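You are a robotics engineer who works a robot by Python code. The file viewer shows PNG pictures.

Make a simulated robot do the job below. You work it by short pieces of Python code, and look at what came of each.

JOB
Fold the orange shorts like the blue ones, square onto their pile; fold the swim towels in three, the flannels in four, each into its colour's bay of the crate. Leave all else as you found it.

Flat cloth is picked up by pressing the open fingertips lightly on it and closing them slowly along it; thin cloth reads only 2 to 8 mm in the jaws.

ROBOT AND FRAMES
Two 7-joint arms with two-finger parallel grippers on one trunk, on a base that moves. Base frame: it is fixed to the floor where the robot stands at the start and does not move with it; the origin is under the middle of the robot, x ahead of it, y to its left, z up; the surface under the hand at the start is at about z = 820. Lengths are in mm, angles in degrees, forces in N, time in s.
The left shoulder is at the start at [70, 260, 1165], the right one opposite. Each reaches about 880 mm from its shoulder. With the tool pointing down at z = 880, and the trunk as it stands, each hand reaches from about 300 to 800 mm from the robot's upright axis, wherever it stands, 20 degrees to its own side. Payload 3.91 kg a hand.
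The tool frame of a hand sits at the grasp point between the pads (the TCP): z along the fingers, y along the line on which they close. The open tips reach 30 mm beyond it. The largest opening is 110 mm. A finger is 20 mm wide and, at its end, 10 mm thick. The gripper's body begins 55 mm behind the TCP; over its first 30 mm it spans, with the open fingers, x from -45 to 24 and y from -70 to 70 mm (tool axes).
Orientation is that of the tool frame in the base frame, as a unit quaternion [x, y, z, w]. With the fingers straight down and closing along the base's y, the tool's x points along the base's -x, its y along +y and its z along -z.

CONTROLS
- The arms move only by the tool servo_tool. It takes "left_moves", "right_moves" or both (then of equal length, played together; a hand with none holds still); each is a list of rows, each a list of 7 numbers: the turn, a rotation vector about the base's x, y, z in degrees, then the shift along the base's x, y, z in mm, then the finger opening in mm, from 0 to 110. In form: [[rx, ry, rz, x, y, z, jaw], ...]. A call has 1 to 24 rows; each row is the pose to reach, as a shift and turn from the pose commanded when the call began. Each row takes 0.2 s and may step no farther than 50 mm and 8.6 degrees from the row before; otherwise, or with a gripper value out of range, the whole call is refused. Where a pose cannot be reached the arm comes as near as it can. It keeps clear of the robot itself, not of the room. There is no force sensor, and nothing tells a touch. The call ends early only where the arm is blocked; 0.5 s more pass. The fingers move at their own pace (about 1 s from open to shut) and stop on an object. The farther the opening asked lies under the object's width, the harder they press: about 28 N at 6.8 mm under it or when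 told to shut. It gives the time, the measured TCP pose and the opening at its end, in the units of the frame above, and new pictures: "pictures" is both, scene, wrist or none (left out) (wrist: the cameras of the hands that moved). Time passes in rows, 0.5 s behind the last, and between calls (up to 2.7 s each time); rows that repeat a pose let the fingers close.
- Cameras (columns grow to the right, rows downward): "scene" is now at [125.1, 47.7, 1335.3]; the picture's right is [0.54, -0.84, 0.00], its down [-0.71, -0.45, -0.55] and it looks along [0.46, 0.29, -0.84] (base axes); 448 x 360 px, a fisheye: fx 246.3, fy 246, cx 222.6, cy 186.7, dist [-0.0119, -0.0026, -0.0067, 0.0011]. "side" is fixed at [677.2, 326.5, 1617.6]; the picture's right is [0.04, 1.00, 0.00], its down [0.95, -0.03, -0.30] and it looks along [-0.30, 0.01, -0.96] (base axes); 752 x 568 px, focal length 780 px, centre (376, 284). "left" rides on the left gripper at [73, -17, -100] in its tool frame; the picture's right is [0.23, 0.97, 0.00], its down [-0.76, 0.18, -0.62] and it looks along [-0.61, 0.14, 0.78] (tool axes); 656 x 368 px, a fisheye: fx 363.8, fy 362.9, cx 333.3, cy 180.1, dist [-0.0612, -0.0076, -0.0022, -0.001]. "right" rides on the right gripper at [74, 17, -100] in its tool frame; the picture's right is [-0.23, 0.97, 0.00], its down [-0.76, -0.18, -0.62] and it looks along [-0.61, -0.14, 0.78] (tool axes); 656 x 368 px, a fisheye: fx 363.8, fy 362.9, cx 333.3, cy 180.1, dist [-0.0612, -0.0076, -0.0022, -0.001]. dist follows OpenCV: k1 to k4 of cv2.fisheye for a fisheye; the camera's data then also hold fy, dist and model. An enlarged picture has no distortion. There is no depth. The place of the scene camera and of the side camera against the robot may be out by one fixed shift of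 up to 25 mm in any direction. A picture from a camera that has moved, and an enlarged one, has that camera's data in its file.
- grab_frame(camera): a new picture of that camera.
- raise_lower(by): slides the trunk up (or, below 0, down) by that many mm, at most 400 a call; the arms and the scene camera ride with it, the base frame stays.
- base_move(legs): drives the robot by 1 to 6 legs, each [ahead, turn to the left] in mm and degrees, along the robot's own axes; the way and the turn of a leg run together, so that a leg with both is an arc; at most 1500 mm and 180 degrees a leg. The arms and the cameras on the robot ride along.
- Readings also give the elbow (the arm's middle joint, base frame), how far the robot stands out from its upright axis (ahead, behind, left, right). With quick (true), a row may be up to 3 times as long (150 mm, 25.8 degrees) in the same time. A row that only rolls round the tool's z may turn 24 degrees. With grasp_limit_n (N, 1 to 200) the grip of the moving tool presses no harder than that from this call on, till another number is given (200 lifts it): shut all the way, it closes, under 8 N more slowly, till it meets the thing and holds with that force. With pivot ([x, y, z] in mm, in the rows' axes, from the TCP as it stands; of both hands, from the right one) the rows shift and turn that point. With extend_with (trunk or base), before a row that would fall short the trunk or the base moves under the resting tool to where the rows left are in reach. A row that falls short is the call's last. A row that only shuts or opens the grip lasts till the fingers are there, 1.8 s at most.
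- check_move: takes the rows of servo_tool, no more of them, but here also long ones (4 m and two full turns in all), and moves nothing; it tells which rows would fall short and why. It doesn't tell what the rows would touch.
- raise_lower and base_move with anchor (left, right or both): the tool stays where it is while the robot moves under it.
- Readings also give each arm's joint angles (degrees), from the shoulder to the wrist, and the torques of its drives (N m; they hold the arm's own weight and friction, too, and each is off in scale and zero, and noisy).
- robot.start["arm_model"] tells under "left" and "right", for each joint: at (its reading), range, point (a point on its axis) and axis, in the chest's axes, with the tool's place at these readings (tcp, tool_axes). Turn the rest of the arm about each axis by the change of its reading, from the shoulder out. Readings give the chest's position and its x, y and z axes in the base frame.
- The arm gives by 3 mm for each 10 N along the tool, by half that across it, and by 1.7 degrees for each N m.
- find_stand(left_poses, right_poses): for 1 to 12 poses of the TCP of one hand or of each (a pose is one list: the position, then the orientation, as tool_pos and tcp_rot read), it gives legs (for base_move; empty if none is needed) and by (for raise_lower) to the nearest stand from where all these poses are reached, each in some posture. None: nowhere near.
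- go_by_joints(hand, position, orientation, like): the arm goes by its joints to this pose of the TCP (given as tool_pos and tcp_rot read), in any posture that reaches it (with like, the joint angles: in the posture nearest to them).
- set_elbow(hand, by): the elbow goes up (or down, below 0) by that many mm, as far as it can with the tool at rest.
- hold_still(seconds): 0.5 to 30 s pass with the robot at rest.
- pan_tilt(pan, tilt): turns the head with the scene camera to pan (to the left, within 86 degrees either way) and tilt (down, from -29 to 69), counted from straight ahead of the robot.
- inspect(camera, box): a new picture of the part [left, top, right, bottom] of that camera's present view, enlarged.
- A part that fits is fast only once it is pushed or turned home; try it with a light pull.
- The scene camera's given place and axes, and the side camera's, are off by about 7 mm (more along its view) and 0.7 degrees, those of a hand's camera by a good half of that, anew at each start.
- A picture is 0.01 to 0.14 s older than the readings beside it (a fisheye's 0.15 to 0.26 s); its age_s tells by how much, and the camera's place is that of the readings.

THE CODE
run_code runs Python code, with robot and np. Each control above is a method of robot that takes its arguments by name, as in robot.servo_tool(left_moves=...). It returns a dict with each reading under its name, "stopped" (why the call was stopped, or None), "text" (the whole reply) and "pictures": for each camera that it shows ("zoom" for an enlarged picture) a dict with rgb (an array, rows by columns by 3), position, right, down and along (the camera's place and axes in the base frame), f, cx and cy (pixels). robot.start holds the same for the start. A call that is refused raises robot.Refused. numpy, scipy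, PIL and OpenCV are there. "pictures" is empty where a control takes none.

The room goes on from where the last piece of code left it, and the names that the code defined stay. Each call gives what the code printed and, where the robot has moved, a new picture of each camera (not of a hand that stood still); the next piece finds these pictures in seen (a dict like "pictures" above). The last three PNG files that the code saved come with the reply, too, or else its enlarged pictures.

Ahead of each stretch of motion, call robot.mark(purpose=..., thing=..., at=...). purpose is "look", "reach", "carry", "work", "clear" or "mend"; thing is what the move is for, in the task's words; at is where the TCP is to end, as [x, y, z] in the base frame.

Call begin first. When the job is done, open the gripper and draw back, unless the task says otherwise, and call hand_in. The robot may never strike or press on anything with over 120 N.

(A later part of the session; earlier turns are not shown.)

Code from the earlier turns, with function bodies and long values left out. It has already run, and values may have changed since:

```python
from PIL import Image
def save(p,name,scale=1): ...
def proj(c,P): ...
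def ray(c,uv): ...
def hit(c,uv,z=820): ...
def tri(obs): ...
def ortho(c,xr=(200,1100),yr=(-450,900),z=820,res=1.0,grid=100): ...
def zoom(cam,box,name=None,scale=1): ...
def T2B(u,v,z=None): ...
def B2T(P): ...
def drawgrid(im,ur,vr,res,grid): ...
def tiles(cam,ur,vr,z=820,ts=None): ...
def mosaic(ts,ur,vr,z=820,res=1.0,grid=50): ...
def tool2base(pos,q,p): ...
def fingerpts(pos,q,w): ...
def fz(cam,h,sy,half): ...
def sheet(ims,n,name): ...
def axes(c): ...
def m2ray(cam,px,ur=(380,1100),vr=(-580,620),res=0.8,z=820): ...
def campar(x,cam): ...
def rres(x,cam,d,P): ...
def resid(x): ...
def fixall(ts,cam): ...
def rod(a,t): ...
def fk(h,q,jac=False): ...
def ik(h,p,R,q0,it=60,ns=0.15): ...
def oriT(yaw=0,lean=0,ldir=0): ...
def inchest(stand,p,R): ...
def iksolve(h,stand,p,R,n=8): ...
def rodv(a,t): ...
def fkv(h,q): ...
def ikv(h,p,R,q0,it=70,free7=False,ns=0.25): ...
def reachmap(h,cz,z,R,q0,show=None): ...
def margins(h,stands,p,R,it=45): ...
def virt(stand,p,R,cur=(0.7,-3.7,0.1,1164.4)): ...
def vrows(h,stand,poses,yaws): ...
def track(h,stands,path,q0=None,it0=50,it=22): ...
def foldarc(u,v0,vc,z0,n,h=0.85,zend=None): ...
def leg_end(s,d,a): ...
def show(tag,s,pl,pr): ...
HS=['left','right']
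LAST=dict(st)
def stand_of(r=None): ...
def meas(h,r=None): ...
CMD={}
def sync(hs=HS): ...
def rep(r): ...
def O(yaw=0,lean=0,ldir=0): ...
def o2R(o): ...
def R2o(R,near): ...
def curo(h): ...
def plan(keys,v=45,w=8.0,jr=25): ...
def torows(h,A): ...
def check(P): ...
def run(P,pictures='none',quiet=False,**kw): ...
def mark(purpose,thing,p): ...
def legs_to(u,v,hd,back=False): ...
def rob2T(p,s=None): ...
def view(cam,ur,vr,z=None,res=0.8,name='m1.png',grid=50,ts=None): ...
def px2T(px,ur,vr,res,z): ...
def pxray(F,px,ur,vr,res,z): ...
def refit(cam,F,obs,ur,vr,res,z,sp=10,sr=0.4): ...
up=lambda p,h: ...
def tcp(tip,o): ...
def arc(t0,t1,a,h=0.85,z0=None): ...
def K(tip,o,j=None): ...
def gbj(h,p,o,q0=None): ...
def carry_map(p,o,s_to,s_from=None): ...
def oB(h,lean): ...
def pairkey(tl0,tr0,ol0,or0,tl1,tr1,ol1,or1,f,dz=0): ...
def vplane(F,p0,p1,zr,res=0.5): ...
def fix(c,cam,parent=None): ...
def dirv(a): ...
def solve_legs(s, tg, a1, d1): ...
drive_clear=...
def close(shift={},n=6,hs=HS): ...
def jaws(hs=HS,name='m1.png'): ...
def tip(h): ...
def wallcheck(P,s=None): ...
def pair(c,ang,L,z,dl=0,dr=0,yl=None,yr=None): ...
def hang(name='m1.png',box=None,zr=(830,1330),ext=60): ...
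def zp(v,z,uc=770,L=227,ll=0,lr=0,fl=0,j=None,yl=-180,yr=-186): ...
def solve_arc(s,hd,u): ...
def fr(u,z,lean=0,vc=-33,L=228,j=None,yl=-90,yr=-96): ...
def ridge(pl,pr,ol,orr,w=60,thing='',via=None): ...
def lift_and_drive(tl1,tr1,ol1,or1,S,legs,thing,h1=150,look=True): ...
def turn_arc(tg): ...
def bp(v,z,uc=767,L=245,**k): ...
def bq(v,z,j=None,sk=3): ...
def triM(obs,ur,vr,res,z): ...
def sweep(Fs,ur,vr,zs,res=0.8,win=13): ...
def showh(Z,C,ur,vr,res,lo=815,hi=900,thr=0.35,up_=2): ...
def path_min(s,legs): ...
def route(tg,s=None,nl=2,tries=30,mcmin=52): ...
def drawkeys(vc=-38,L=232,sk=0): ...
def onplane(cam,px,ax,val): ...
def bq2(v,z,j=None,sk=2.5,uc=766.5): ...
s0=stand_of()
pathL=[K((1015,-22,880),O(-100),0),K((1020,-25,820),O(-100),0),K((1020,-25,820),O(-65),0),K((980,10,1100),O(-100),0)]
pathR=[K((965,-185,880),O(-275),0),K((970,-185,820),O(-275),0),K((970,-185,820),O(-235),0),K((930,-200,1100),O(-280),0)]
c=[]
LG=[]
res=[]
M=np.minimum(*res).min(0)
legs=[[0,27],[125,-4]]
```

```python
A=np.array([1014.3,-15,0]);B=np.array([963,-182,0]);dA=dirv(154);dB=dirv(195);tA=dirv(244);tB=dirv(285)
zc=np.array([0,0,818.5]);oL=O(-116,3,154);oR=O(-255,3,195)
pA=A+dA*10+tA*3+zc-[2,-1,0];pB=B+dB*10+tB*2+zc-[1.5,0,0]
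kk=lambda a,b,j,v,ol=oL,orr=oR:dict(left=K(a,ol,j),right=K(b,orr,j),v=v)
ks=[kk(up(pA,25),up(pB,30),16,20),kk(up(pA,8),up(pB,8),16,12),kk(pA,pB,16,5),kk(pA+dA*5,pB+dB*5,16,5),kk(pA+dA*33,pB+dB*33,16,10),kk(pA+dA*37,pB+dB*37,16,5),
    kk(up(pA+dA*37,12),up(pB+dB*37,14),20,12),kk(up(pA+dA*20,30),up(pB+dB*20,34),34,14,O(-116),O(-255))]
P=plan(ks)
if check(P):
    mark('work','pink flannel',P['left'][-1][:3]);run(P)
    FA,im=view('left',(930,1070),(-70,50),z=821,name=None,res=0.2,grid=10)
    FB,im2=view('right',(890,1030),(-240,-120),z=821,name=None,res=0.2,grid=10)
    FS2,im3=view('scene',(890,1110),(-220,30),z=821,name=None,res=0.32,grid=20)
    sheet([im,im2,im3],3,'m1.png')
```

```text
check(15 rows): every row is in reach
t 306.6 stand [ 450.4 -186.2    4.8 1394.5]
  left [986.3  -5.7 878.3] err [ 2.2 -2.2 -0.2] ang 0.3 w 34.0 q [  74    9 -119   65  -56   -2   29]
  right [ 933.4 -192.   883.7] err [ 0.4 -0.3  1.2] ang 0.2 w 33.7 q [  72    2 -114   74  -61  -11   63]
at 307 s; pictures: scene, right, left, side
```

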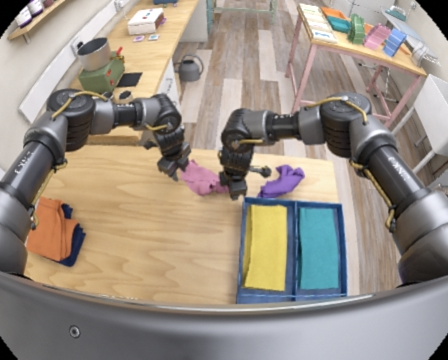

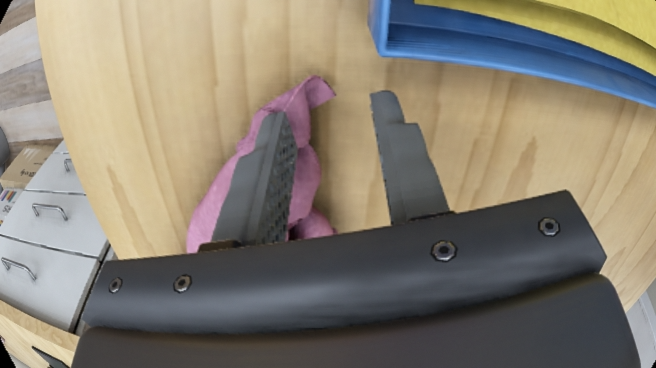

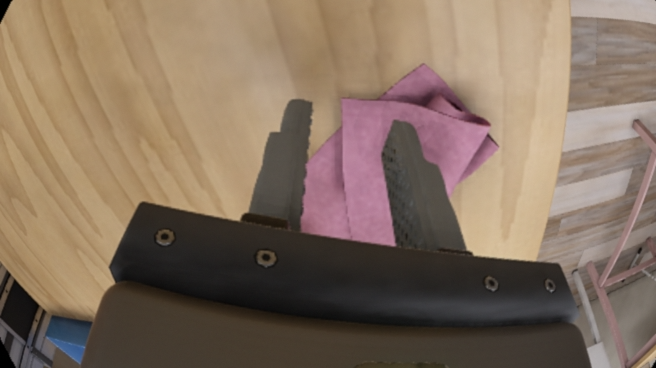

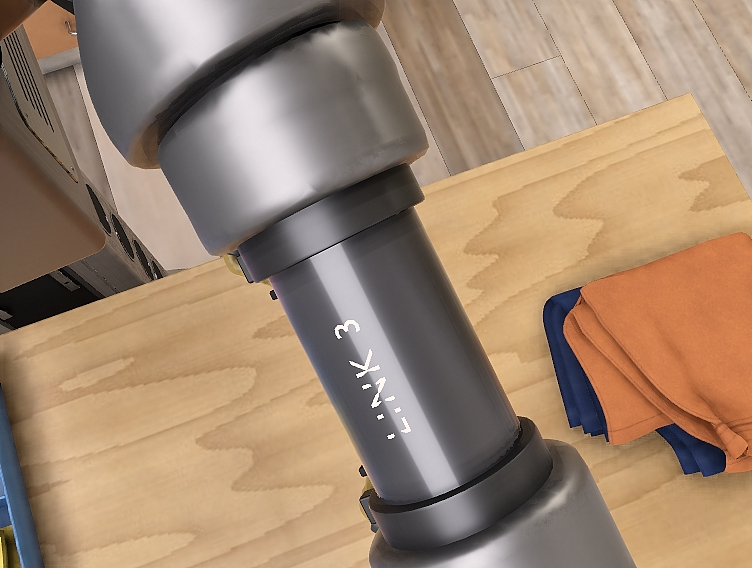

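```python
sheet([im,im2],2,'m1.png');im3.save('m2.png')
sheet([Image.fromarray(zoom('left',[300,50,500,190])['rgb']),Image.fromarray(zoom('right',[255,50,375,170])['rgb'])],2,'m3.png')
```

```text
at 307 s; pictures: m1.png, m2.png, m3.png
```

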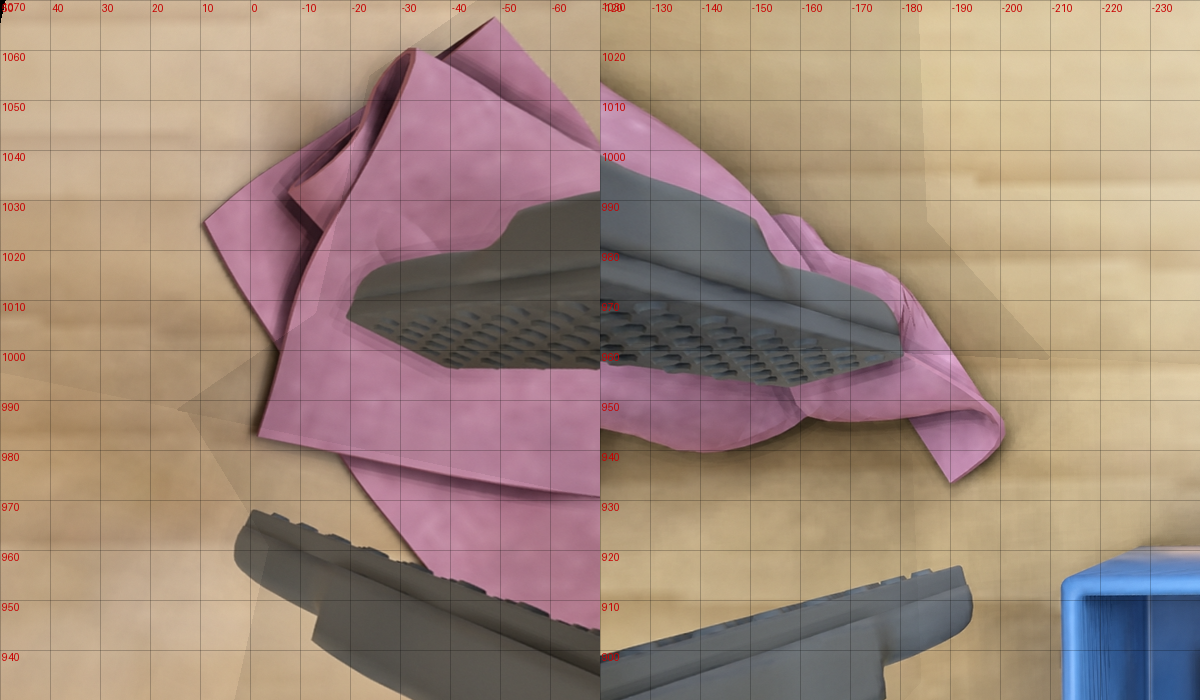

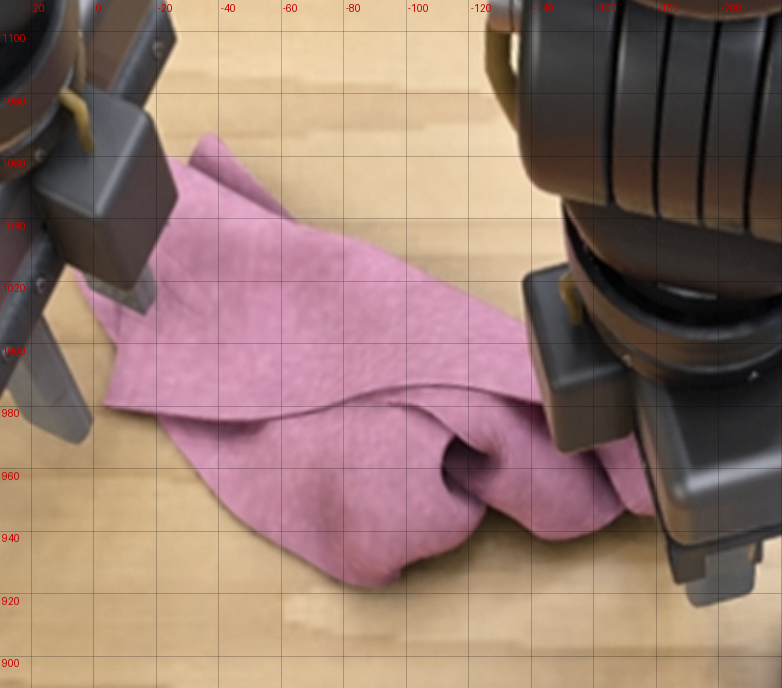

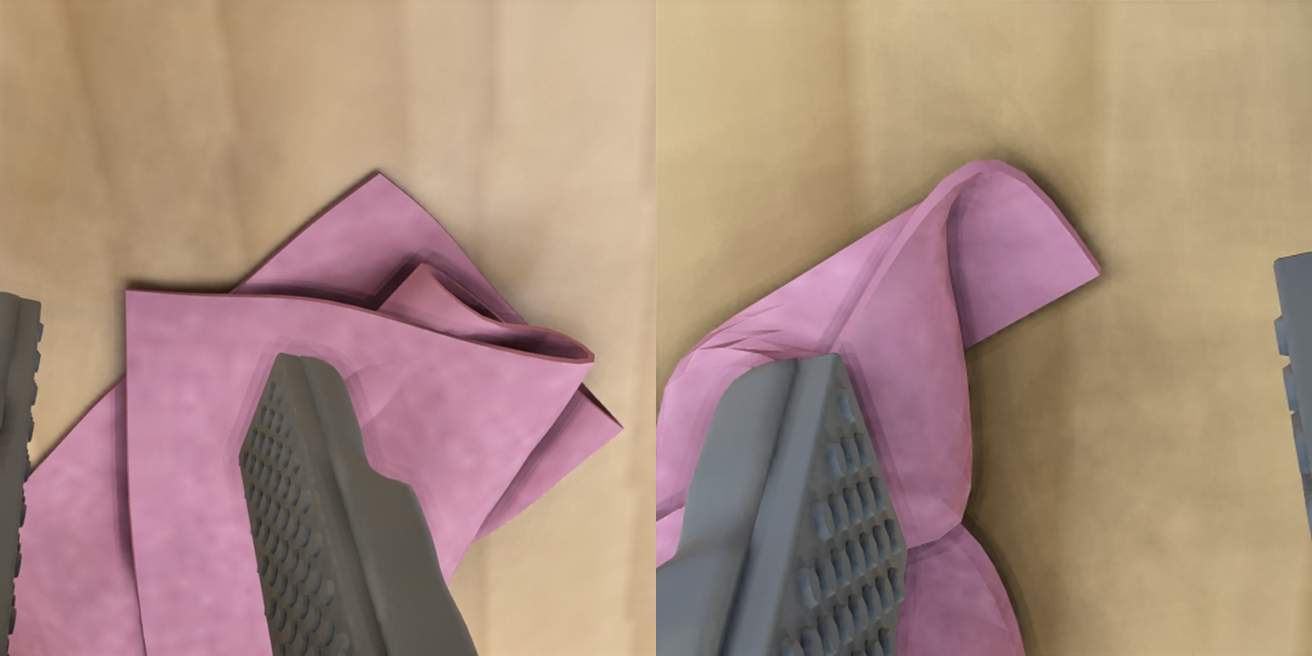

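```python
A=np.array([983,-2,0]);B=np.array([933.5,-190,0]);iA=dirv(-58);iB=dirv(15)
oL=O(-148,4,-58);oR=O(-255,6,15)
pA=A+iA*13+[-2,2,819.0];pB=B+iB*13+dirv(-75)*2+[-0.5,0,819.2]
ks=[dict(left=K(up(pA,22),oL,32),right=K(up(pB,30),oR,34),v=20),dict(left=K(up(pA,9),oL,32),right=K(up(pB,12),oR,34),v=12),dict(left=K(pA,oL,32),right=K(pB,oR,34),v=5)]
P=plan(ks)
if check(P):
    mark('reach','pink flannel',P['left'][-1][:3]);run(P)
    print([ (meas(h)[0]+30*meas(h)[1].apply([0,0,1])).round(1) for h in HS])
    sheet([Image.fromarray(zoom('left',[260,50,440,190])['rgb']),Image.fromarray(zoom('right',[245,50,425,190])['rgb'])],2,'m1.png')
```

```text
check(9 rows): every row is in reach
t 308.8 stand [ 450.4 -186.2    4.8 1395.2]
  left [988.  -10.9 852.7] err [ 1.2 -1.7  3.8] ang 0.1 w 32.3 q [  74    8 -126   64  -45    1   -1]
  right [ 943.4 -188.4  852.5] err [0.3 1.  3.5] ang 0.3 w 33.1 q [  68    2 -116   71  -55  -18   60]
[array([989.1, -12.7, 822.8]), array([ 946.4, -187.4,  822.7])]
at 309 s; pictures: scene, right, left, side, m1.png
```

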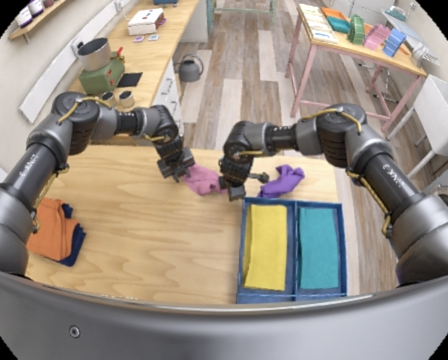

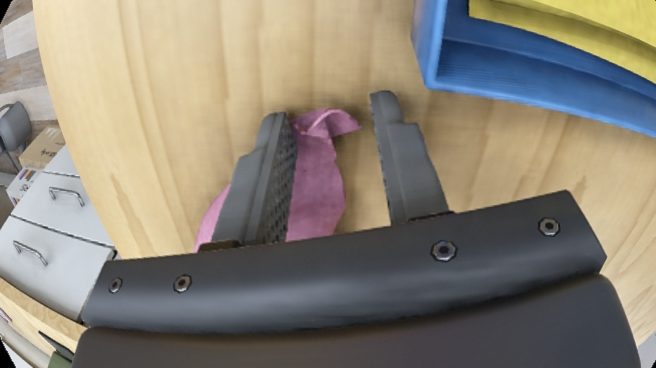

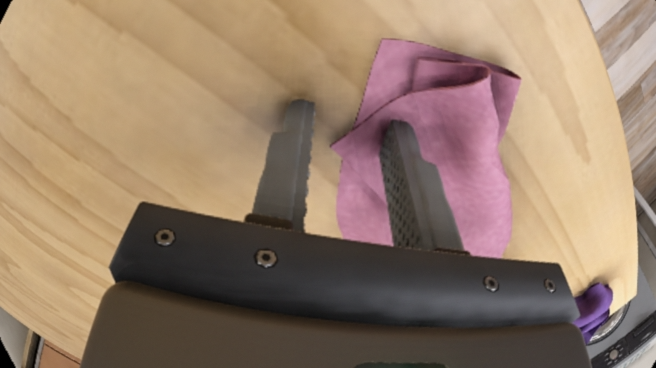

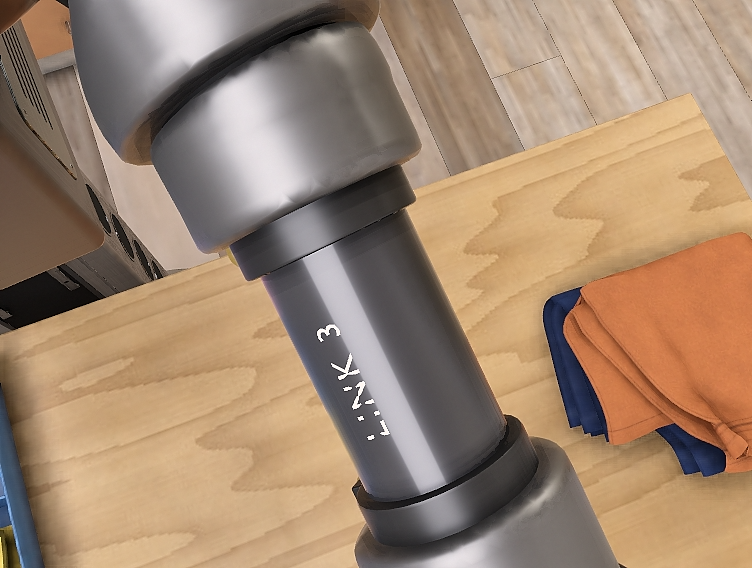

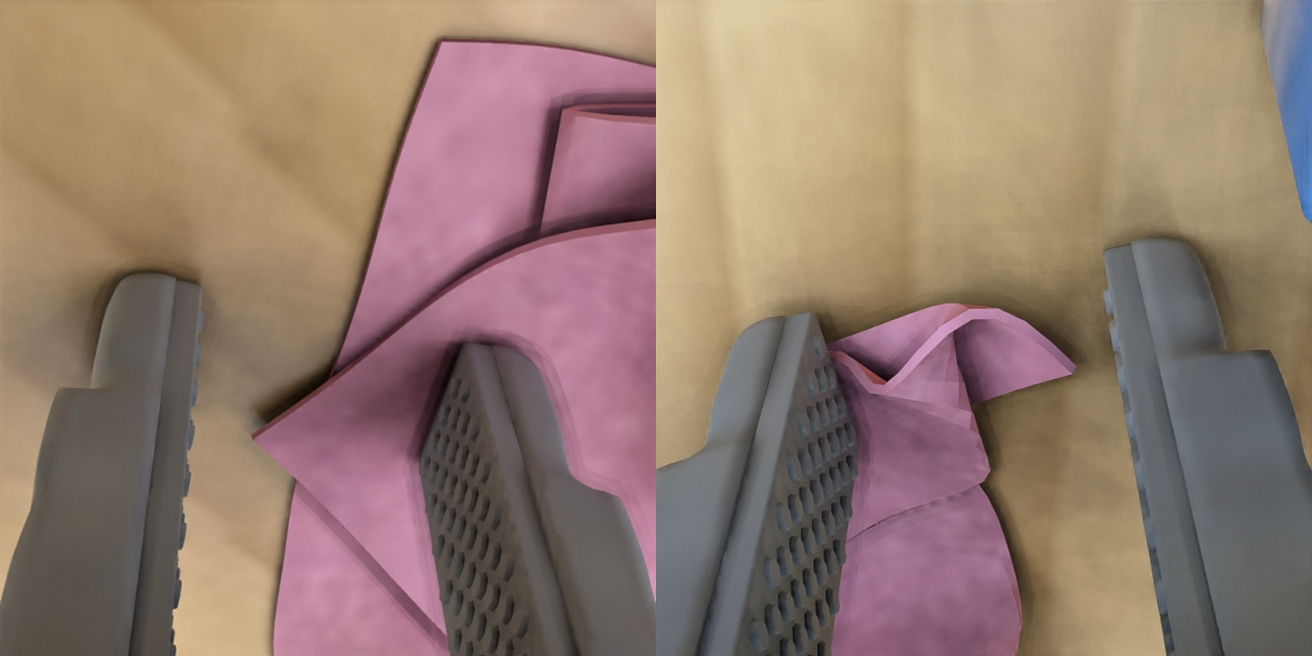

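```python
P=plan([dict(left=(CMD['left'][0]+[0,0,0.6],None,15),right=(CMD['right'][0]+[0,0,0.6],None,15),n=4)])
mark('work','pink flannel',P['left'][-1][:3]);run(P)
sheet([Image.fromarray(zoom('left',[290,70,410,190])['rgb']),Image.fromarray(zoom('right',[270,70,390,190])['rgb'])],2,'m1.png')
```

```text
t 310.6 stand [ 450.4 -186.2    4.8 1395.3]
  left [989.2 -13.  852. ] err [ 2.4 -3.8  2.5] ang 0.2 w 14.1 q [  74    7 -128   64  -44    2    0]
  right [ 945.2 -189.4  854.4] err [ 2.2 -0.   4.8] ang 0.6 w 14.6 q [  68    2 -116   72  -55  -18   60]
at 311 s; pictures: scene, right, left, side, m1.png
```

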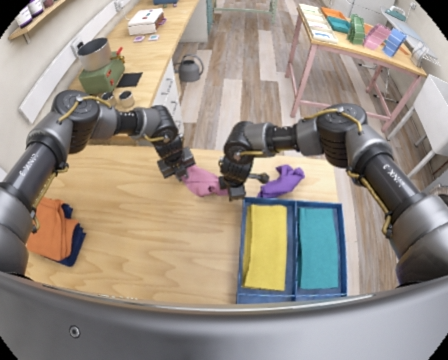

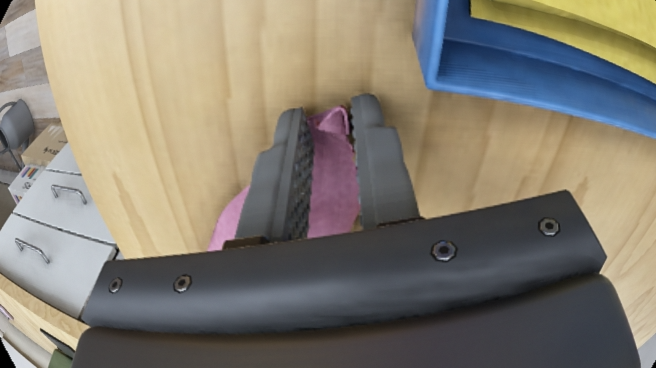

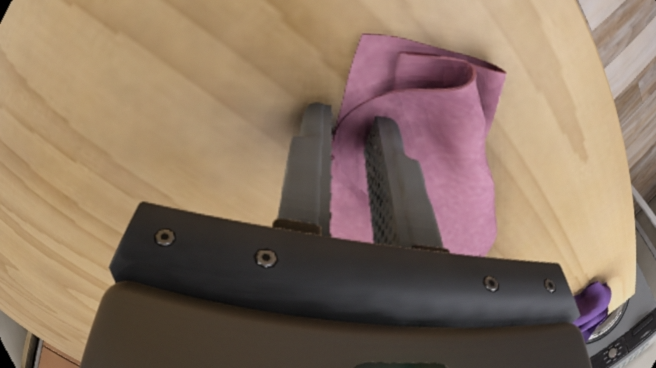

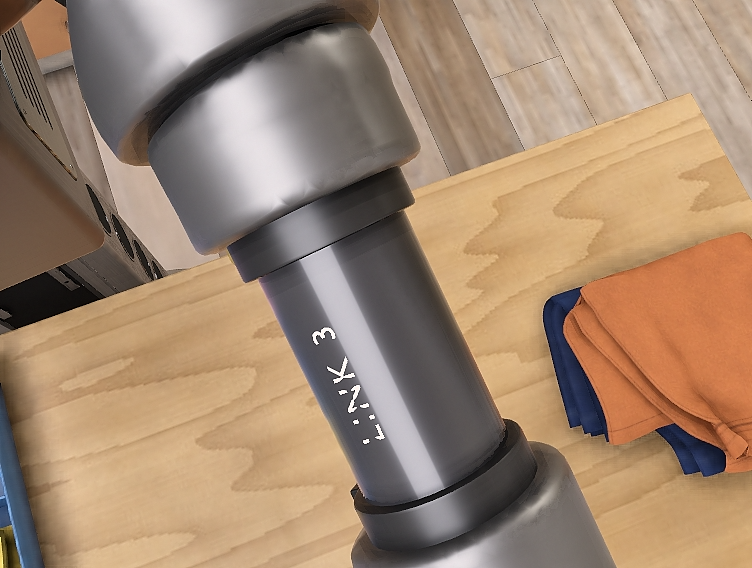

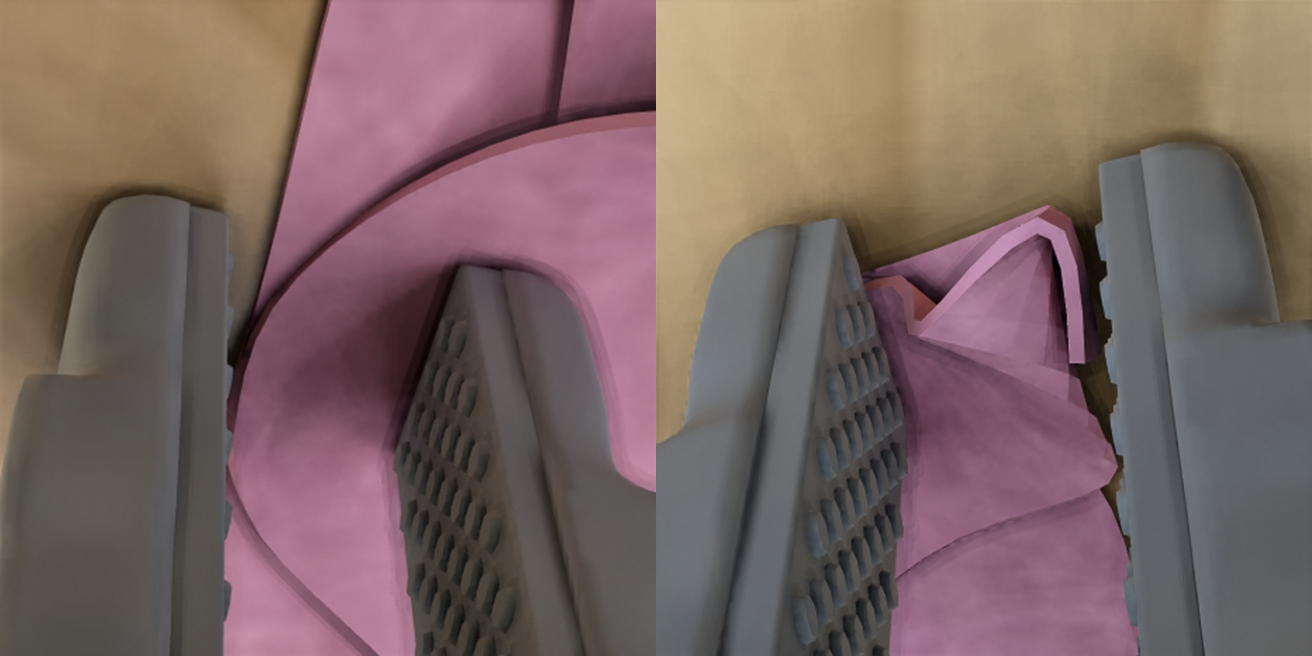

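```python
cl=np.r_[CMD['left'][0],curo('left'),0];cr=np.r_[CMD['right'][0],curo('right'),0]
def rowsof(c,L): return np.array([c+np.array([0,0,dz,0,0,0,j]) for dz,j in L])
P={'left':rowsof(cl,[(0.3,10),(2.5,10),(4.8,10),(4.8,10),(4.8,5),(4.8,0),(4.8,0)]),'right':rowsof(cr,[(0.3,11),(0.6,8),(1,5),(1,0),(1,0),(1,0),(1,0)])}
run(P)
a=[Image.fromarray(zoom('left',[290,70,410,190])['rgb']),Image.fromarray(zoom('right',[270,70,390,190])['rgb'])]
sheet(a,2,'m1.png')
```

```text
t 313.5 stand [ 450.4 -186.2    4.8 1395.6]
  left [988.3 -10.1 854.6] err [ 1.5 -0.8  0.3] ang 0.2 w 1.6 q [  74    8 -128   65  -44    1    0]
  right [ 943.9 -189.   853.4] err [0.9 0.4 2.8] ang 0.4 w 2.6 q [  68    2 -116   72  -55  -18   60]
at 314 s; pictures: scene, right, left, side, m1.png
```

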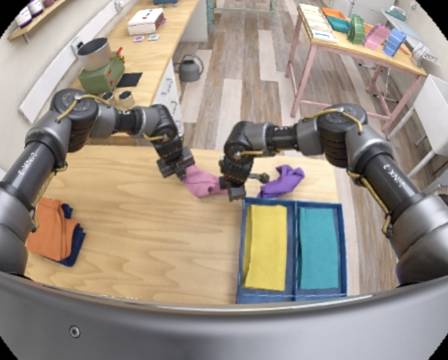

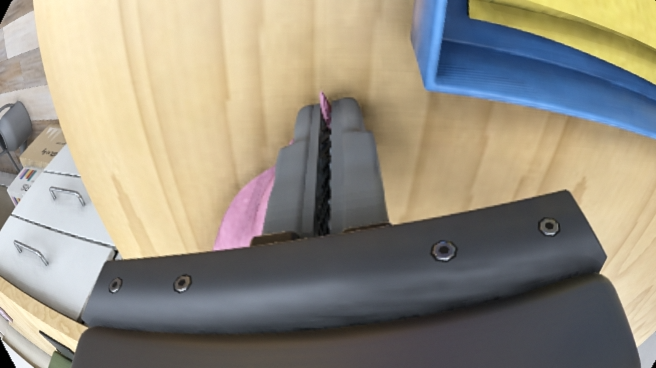

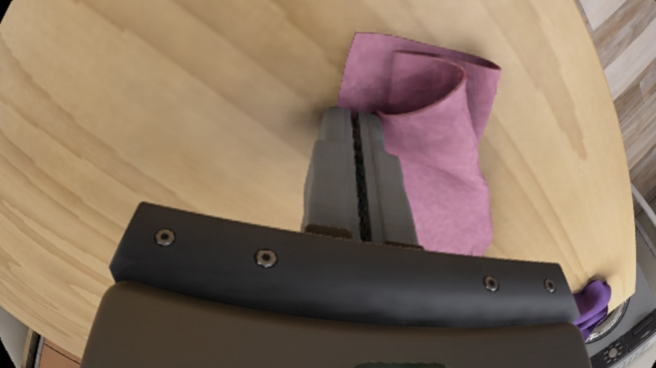

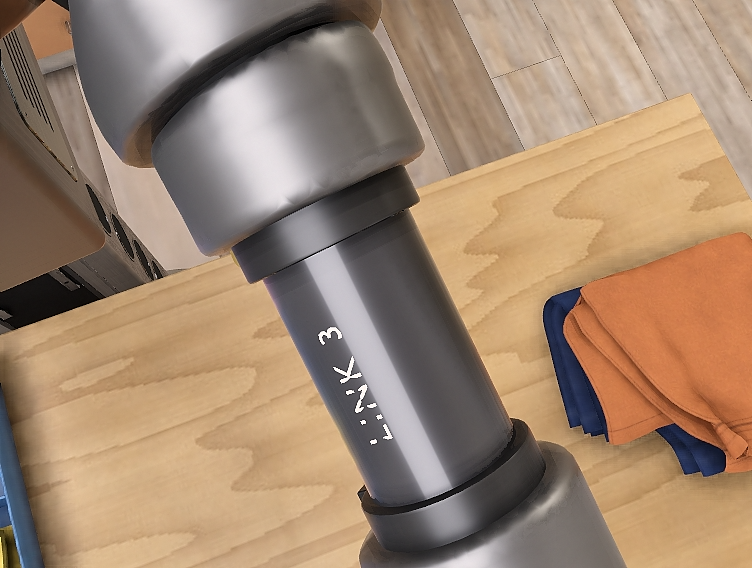

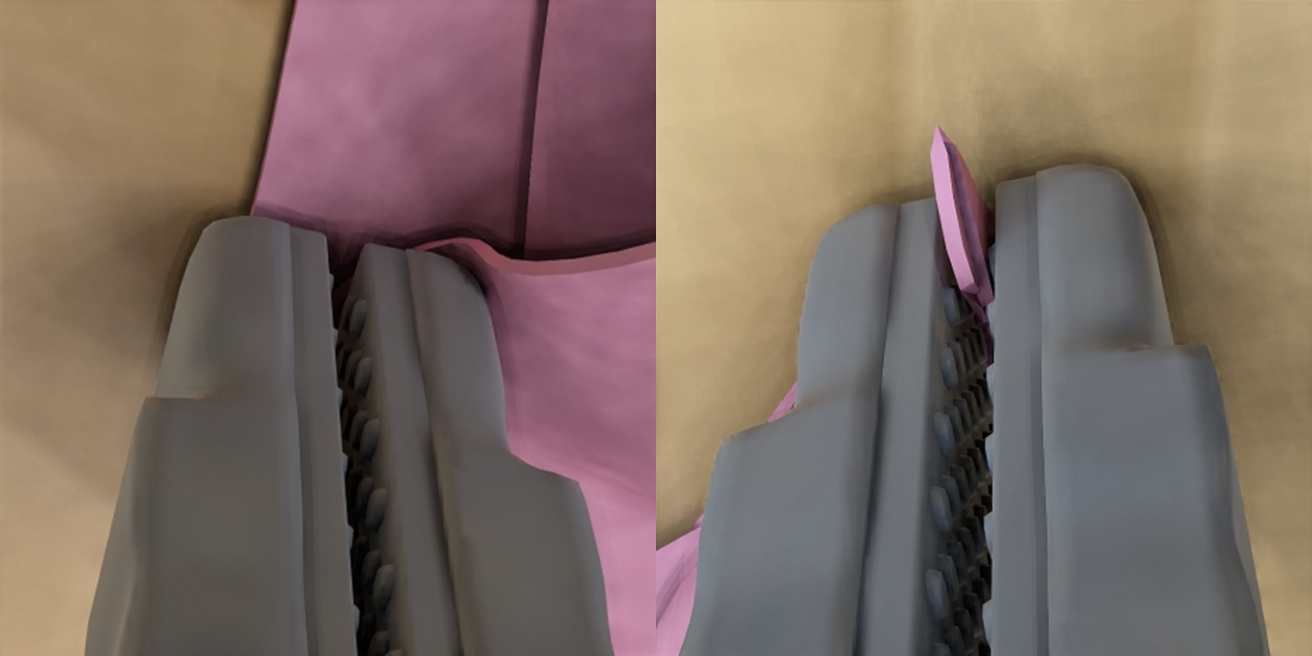

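```python
tl,tr=tip('left'),tip('right')
ks=[dict(left=K(up(tl,25),O(-146,2,-58)),right=K(up(tr,25),O(-252,3,15)),v=12),
    dict(left=K((980,-5,930),O(-130,6,-80)),right=K((945,-186,930),O(-205)),v=30),
    dict(left=K((960,8,1040),O(-105,15,-90)),right=K((943,-180,1040),O(-145)),v=30),
    dict(left=K((940,20,1130),O(-90,25,-90)),right=K((940,-176,1130),O(-100)),v=30)]
P=plan(ks,w=8.2)
if check(P):
    mark('carry','pink flannel',P['left'][-1][:3]);run(P)
    hang(zr=(830,1200))
```

```text
check(22 rows): every row is in reach
t 318.4 stand [ 450.4 -186.2    4.8 1396. ]
  left [ 941.2   29.2 1157.7] err [ 1.2 -3.5  0.5] ang 0.5 w 1.6 q [ 96  40 -98 107 -62  14  65]
  right [ 941.2 -174.6 1161.1] err [1.2 1.4 1.1] ang 0.6 w 2.7 q [ 116   -1 -124  101  -52   19  -65]
tips [ 941.1   16.3 1130.6] [ 941.5 -174.5 1131.1] apart 190.8
at 320 s; pictures: scene, right, left, side, m1.png
```

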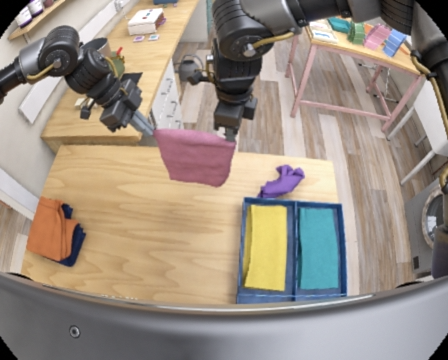

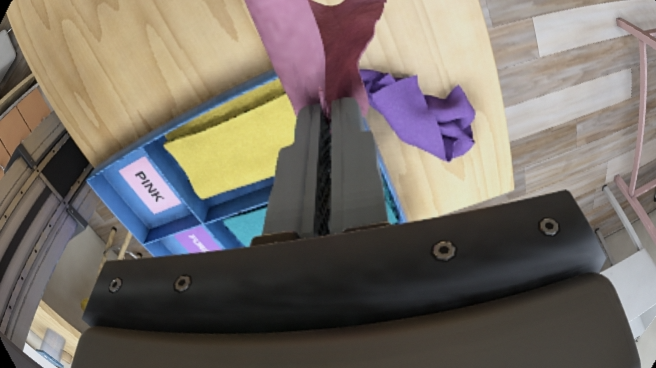

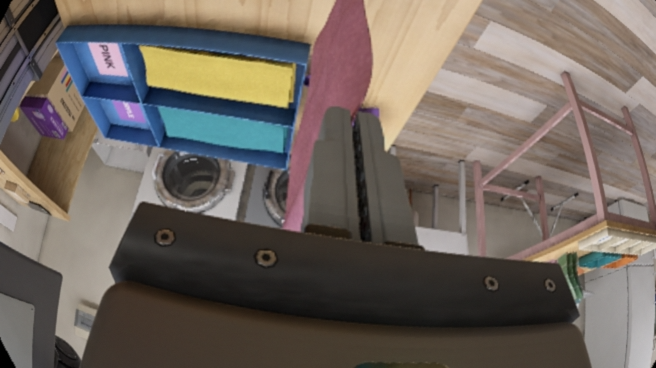

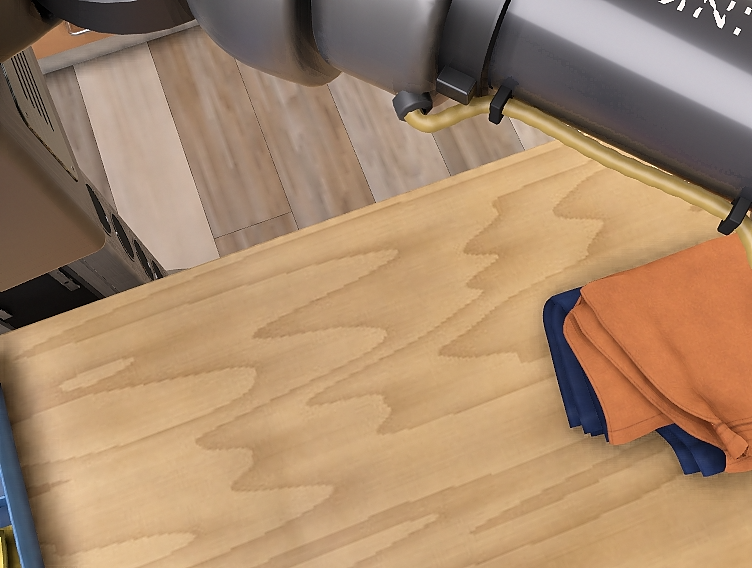

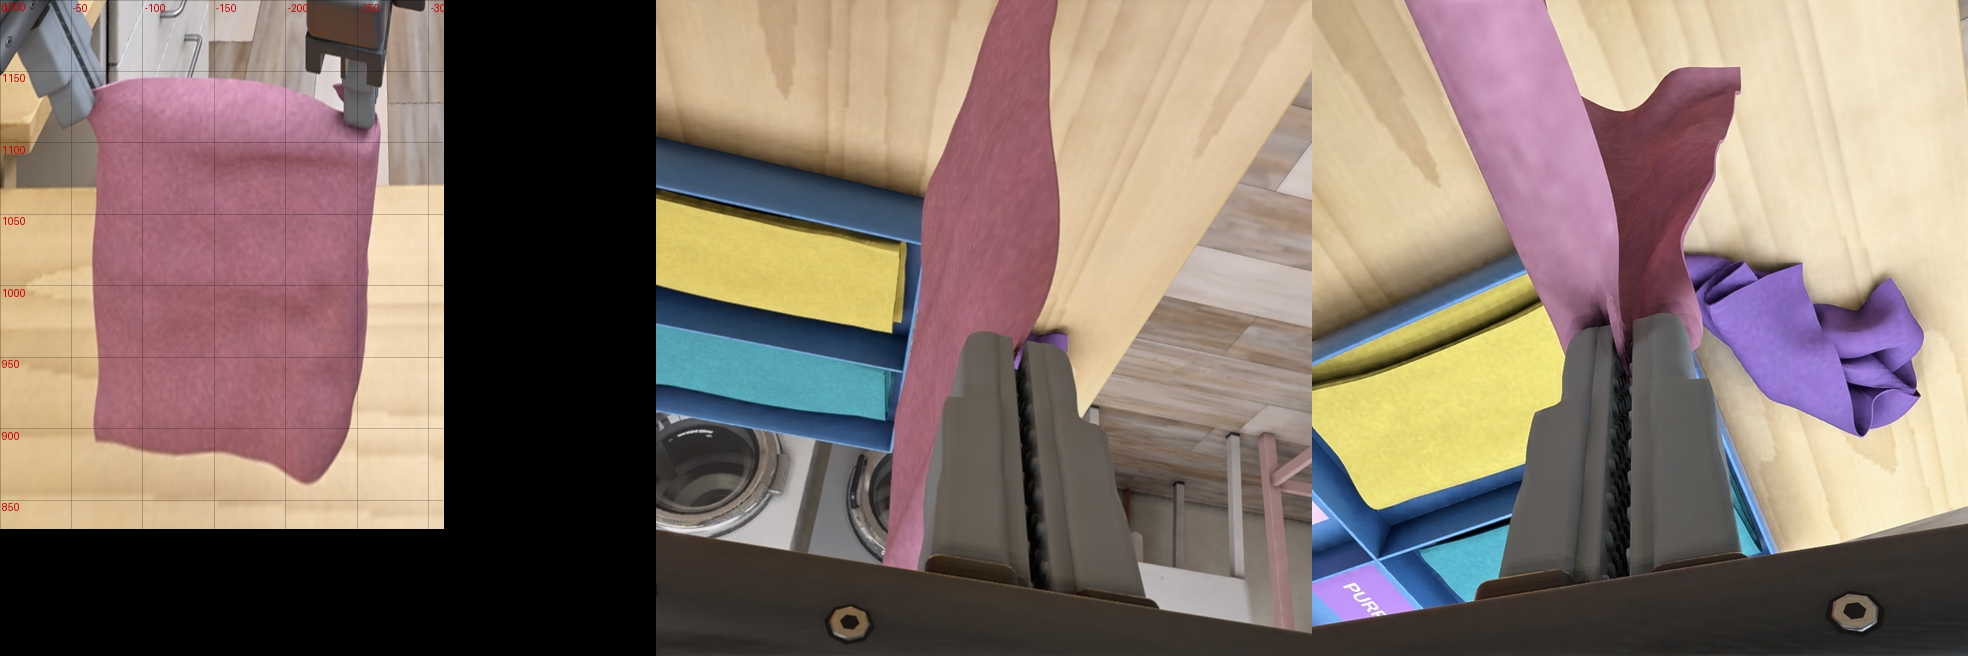

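```python
FB,im2=view('right',(860,1060),(-260,40),z=890,name=None,res=0.45,grid=20)
sheet([im2,Image.fromarray(zoom('scene',[200,110,260,195])['rgb']),Image.fromarray(zoom('right',[280,0,420,140])['rgb'])],3,'m1.png')
FP3,im3=view('right',(900,1100),(-480,-250),z=830,name='m2.png',res=0.3,grid=20)
```

```text
at 321 s; pictures: m2.png
```

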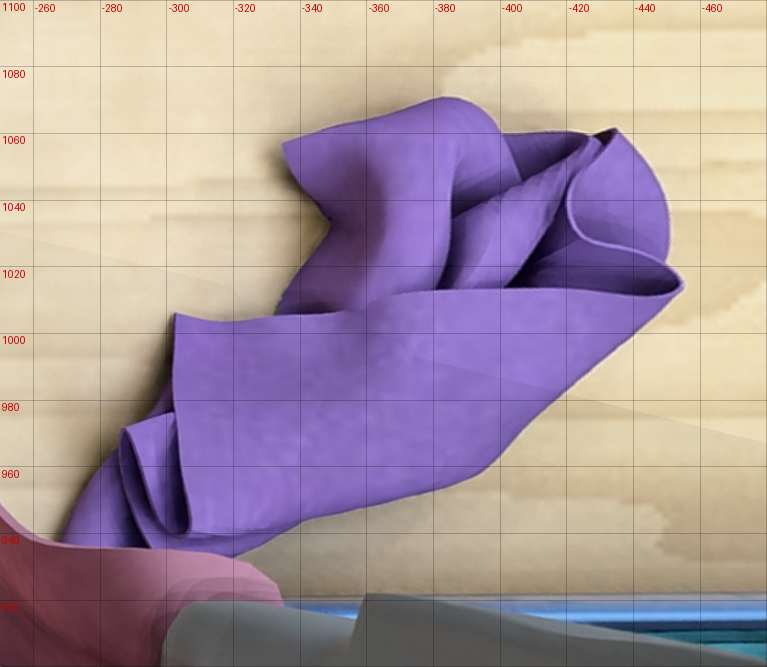

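```python
print(im2.size)
sheet([im2,Image.fromarray(zoom('right',[280,0,420,140])['rgb'])],2,'m1.png')
Image.fromarray(zoom('scene',[150,110,260,195])['rgb']).resize((896,692)).save('m2.png')
```

```text
(667, 445)
at 321 s; pictures: m1.png, m2.png
```

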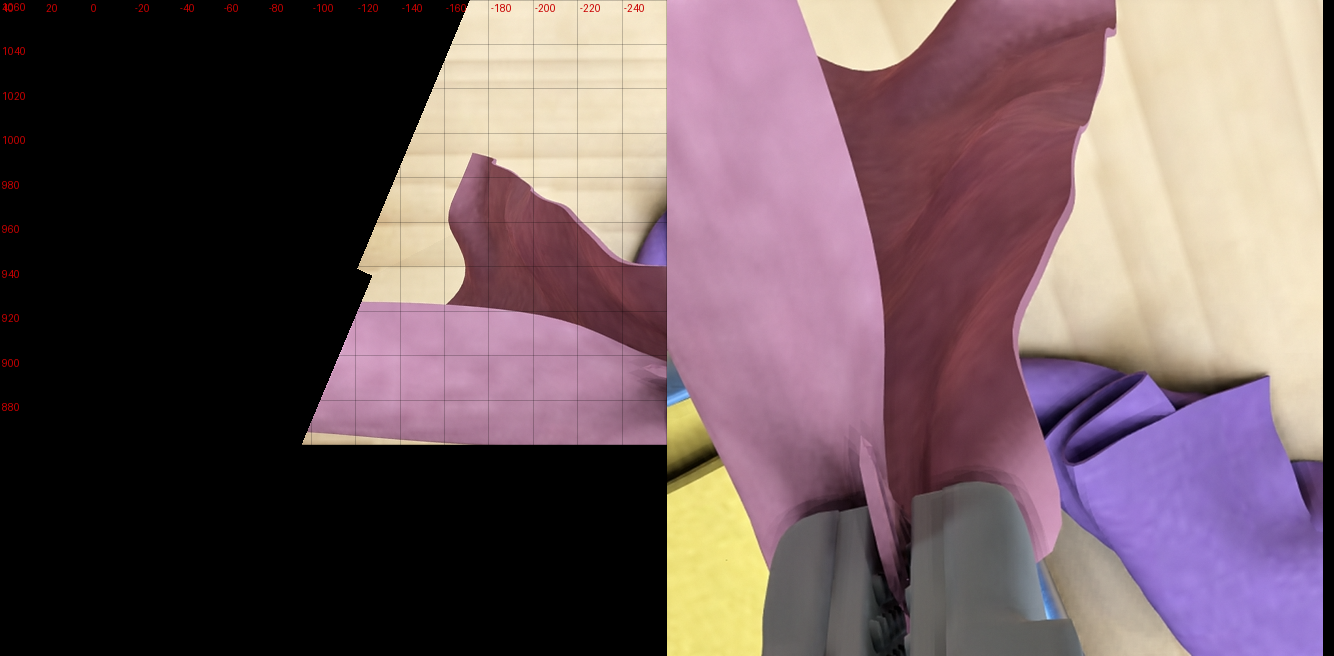

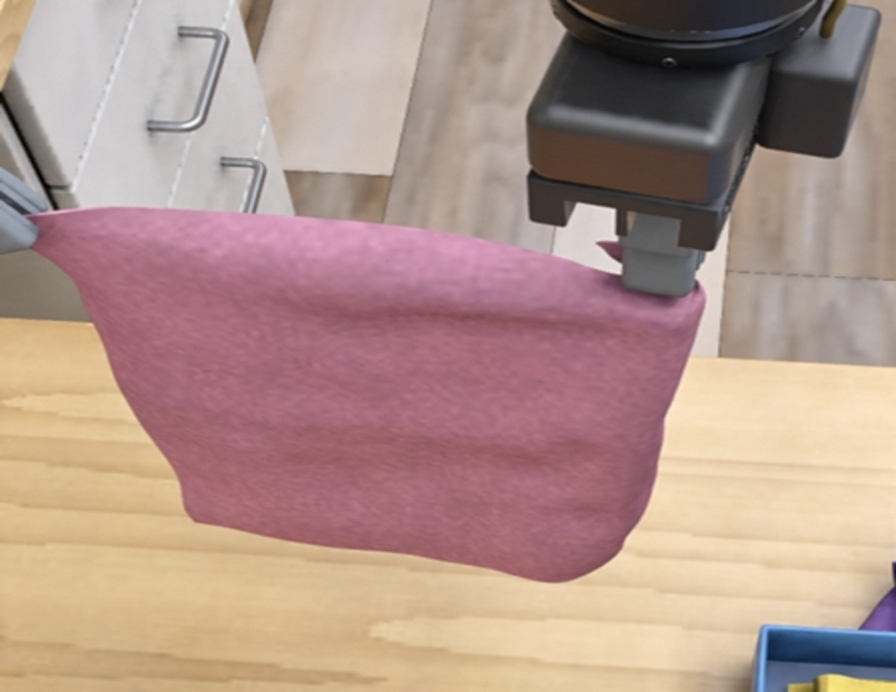

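```python
def pk(u,z,dv,ol,orr,v,L=198,du=0): return dict(left=K((u+du,20+dv,z),ol),right=K((u,20+dv-L,z),orr),v=v)
ks=[pk(1005,1105,-8,O(-92,25,-90),O(-112),25),pk(1012,1075,-8,O(-94,25,-88),O(-122),16),pk(995,1055,10,O(-97,24,-85),O(-124),16),pk(958,1030,30,O(-102,23,-78),O(-120,3,0),22),
    pk(890,980,38,O(-112,20,-65),O(-112,6,0),30),pk(745,858,38,O(-130,12,-48),O(-98,8,0),32),pk(706,826,38,O(-135,10,-45),O(-95,8,0),18)]
P=plan(ks)
if check(P):
    mark('work','pink flannel',P['left'][-1][:3]);run(P)
    FS2,im=view('scene',(640,1020),(-260,130),z=821,name='m1.png',res=0.5)
```

```text
check(21 rows): every row is in reach
t 325.9 stand [ 450.4 -186.2    4.8 1396. ]
  left [704.2  59.  856.5] err [ 1.8 -2.7  1. ] ang 0.2 w 1.6 q [  57   40 -123  121  -35  -50    9]
  right [ 703.8 -138.7  860.5] err [2.  1.3 4.8] ang 0.7 w 3.9 q [  61  -17 -126   98  -72  -38  -50]
at 326 s; pictures: scene, right, left, side, m1.png
```

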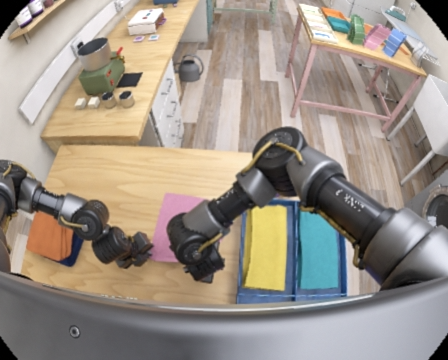

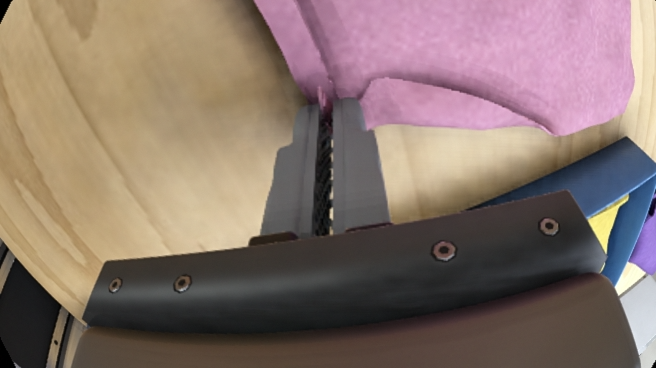

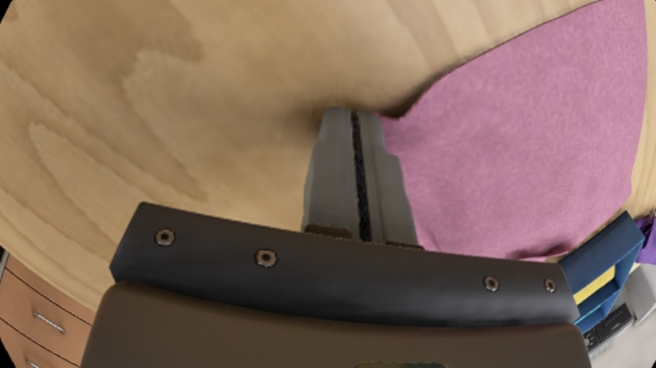

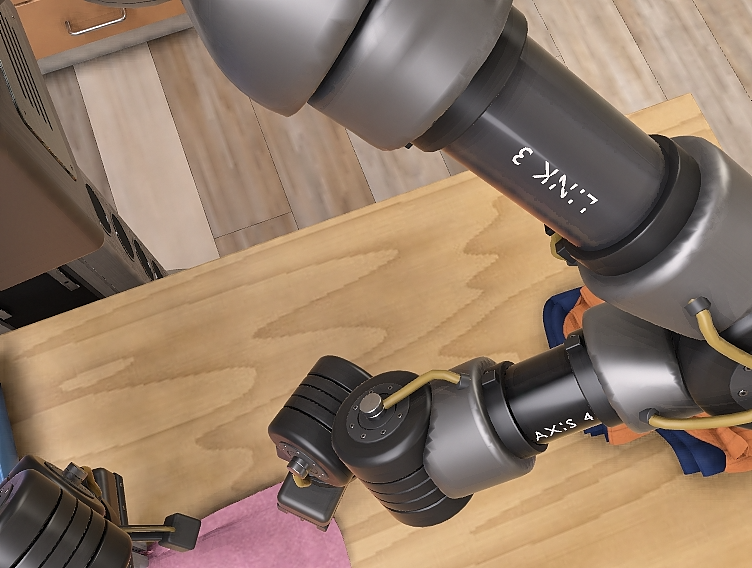

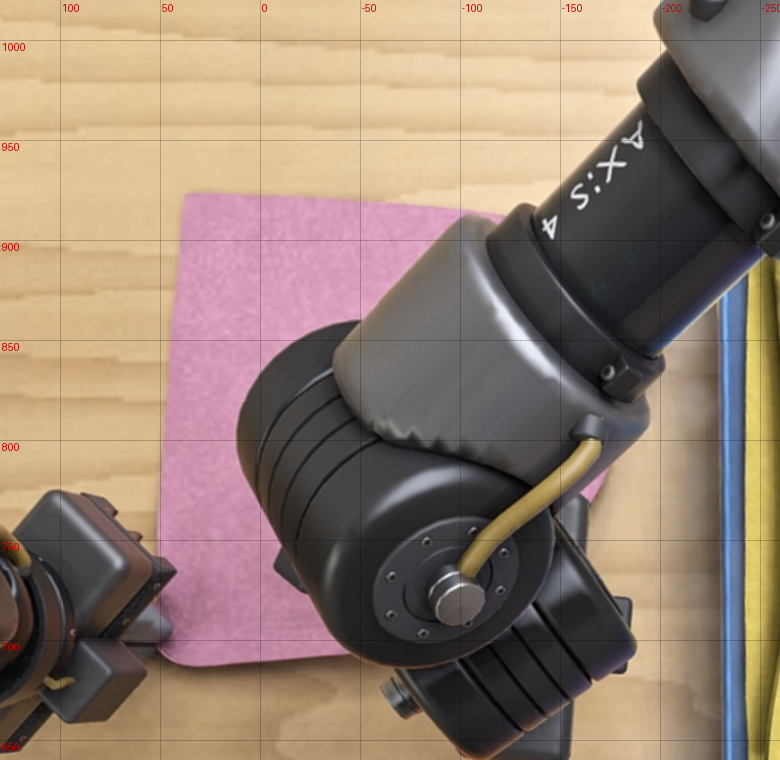

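```python
print({k:v for k,v in LAST.items() if 'elbow' in k.lower()});print([B2T(np.array(v)) for k,v in LAST.items() if 'elbow' in k.lower()])
FB,im2=view('right',(640,980),(-260,100),z=821,name=None,res=0.55)
FA,im1=view('left',(640,980),(-260,100),z=821,name=None,res=0.55)
sheet([im1,im2],2,'m1.png')
sheet([Image.fromarray(zoom('right',[240,0,600,200])['rgb']),Image.fromarray(zoom('side',[500,200,752,500])['rgb'])],2,'m2.png')
```

```text
{'left_elbow': [592.6, 534.6, 1216.7], 'right_elbow': [882.3, -8.1, 1206.8]}
[array([ 729.9,  322.8, 1216.7]), array([ 835.6, -283.3, 1206.8])]
at 326 s; pictures: m1.png, m2.png
```

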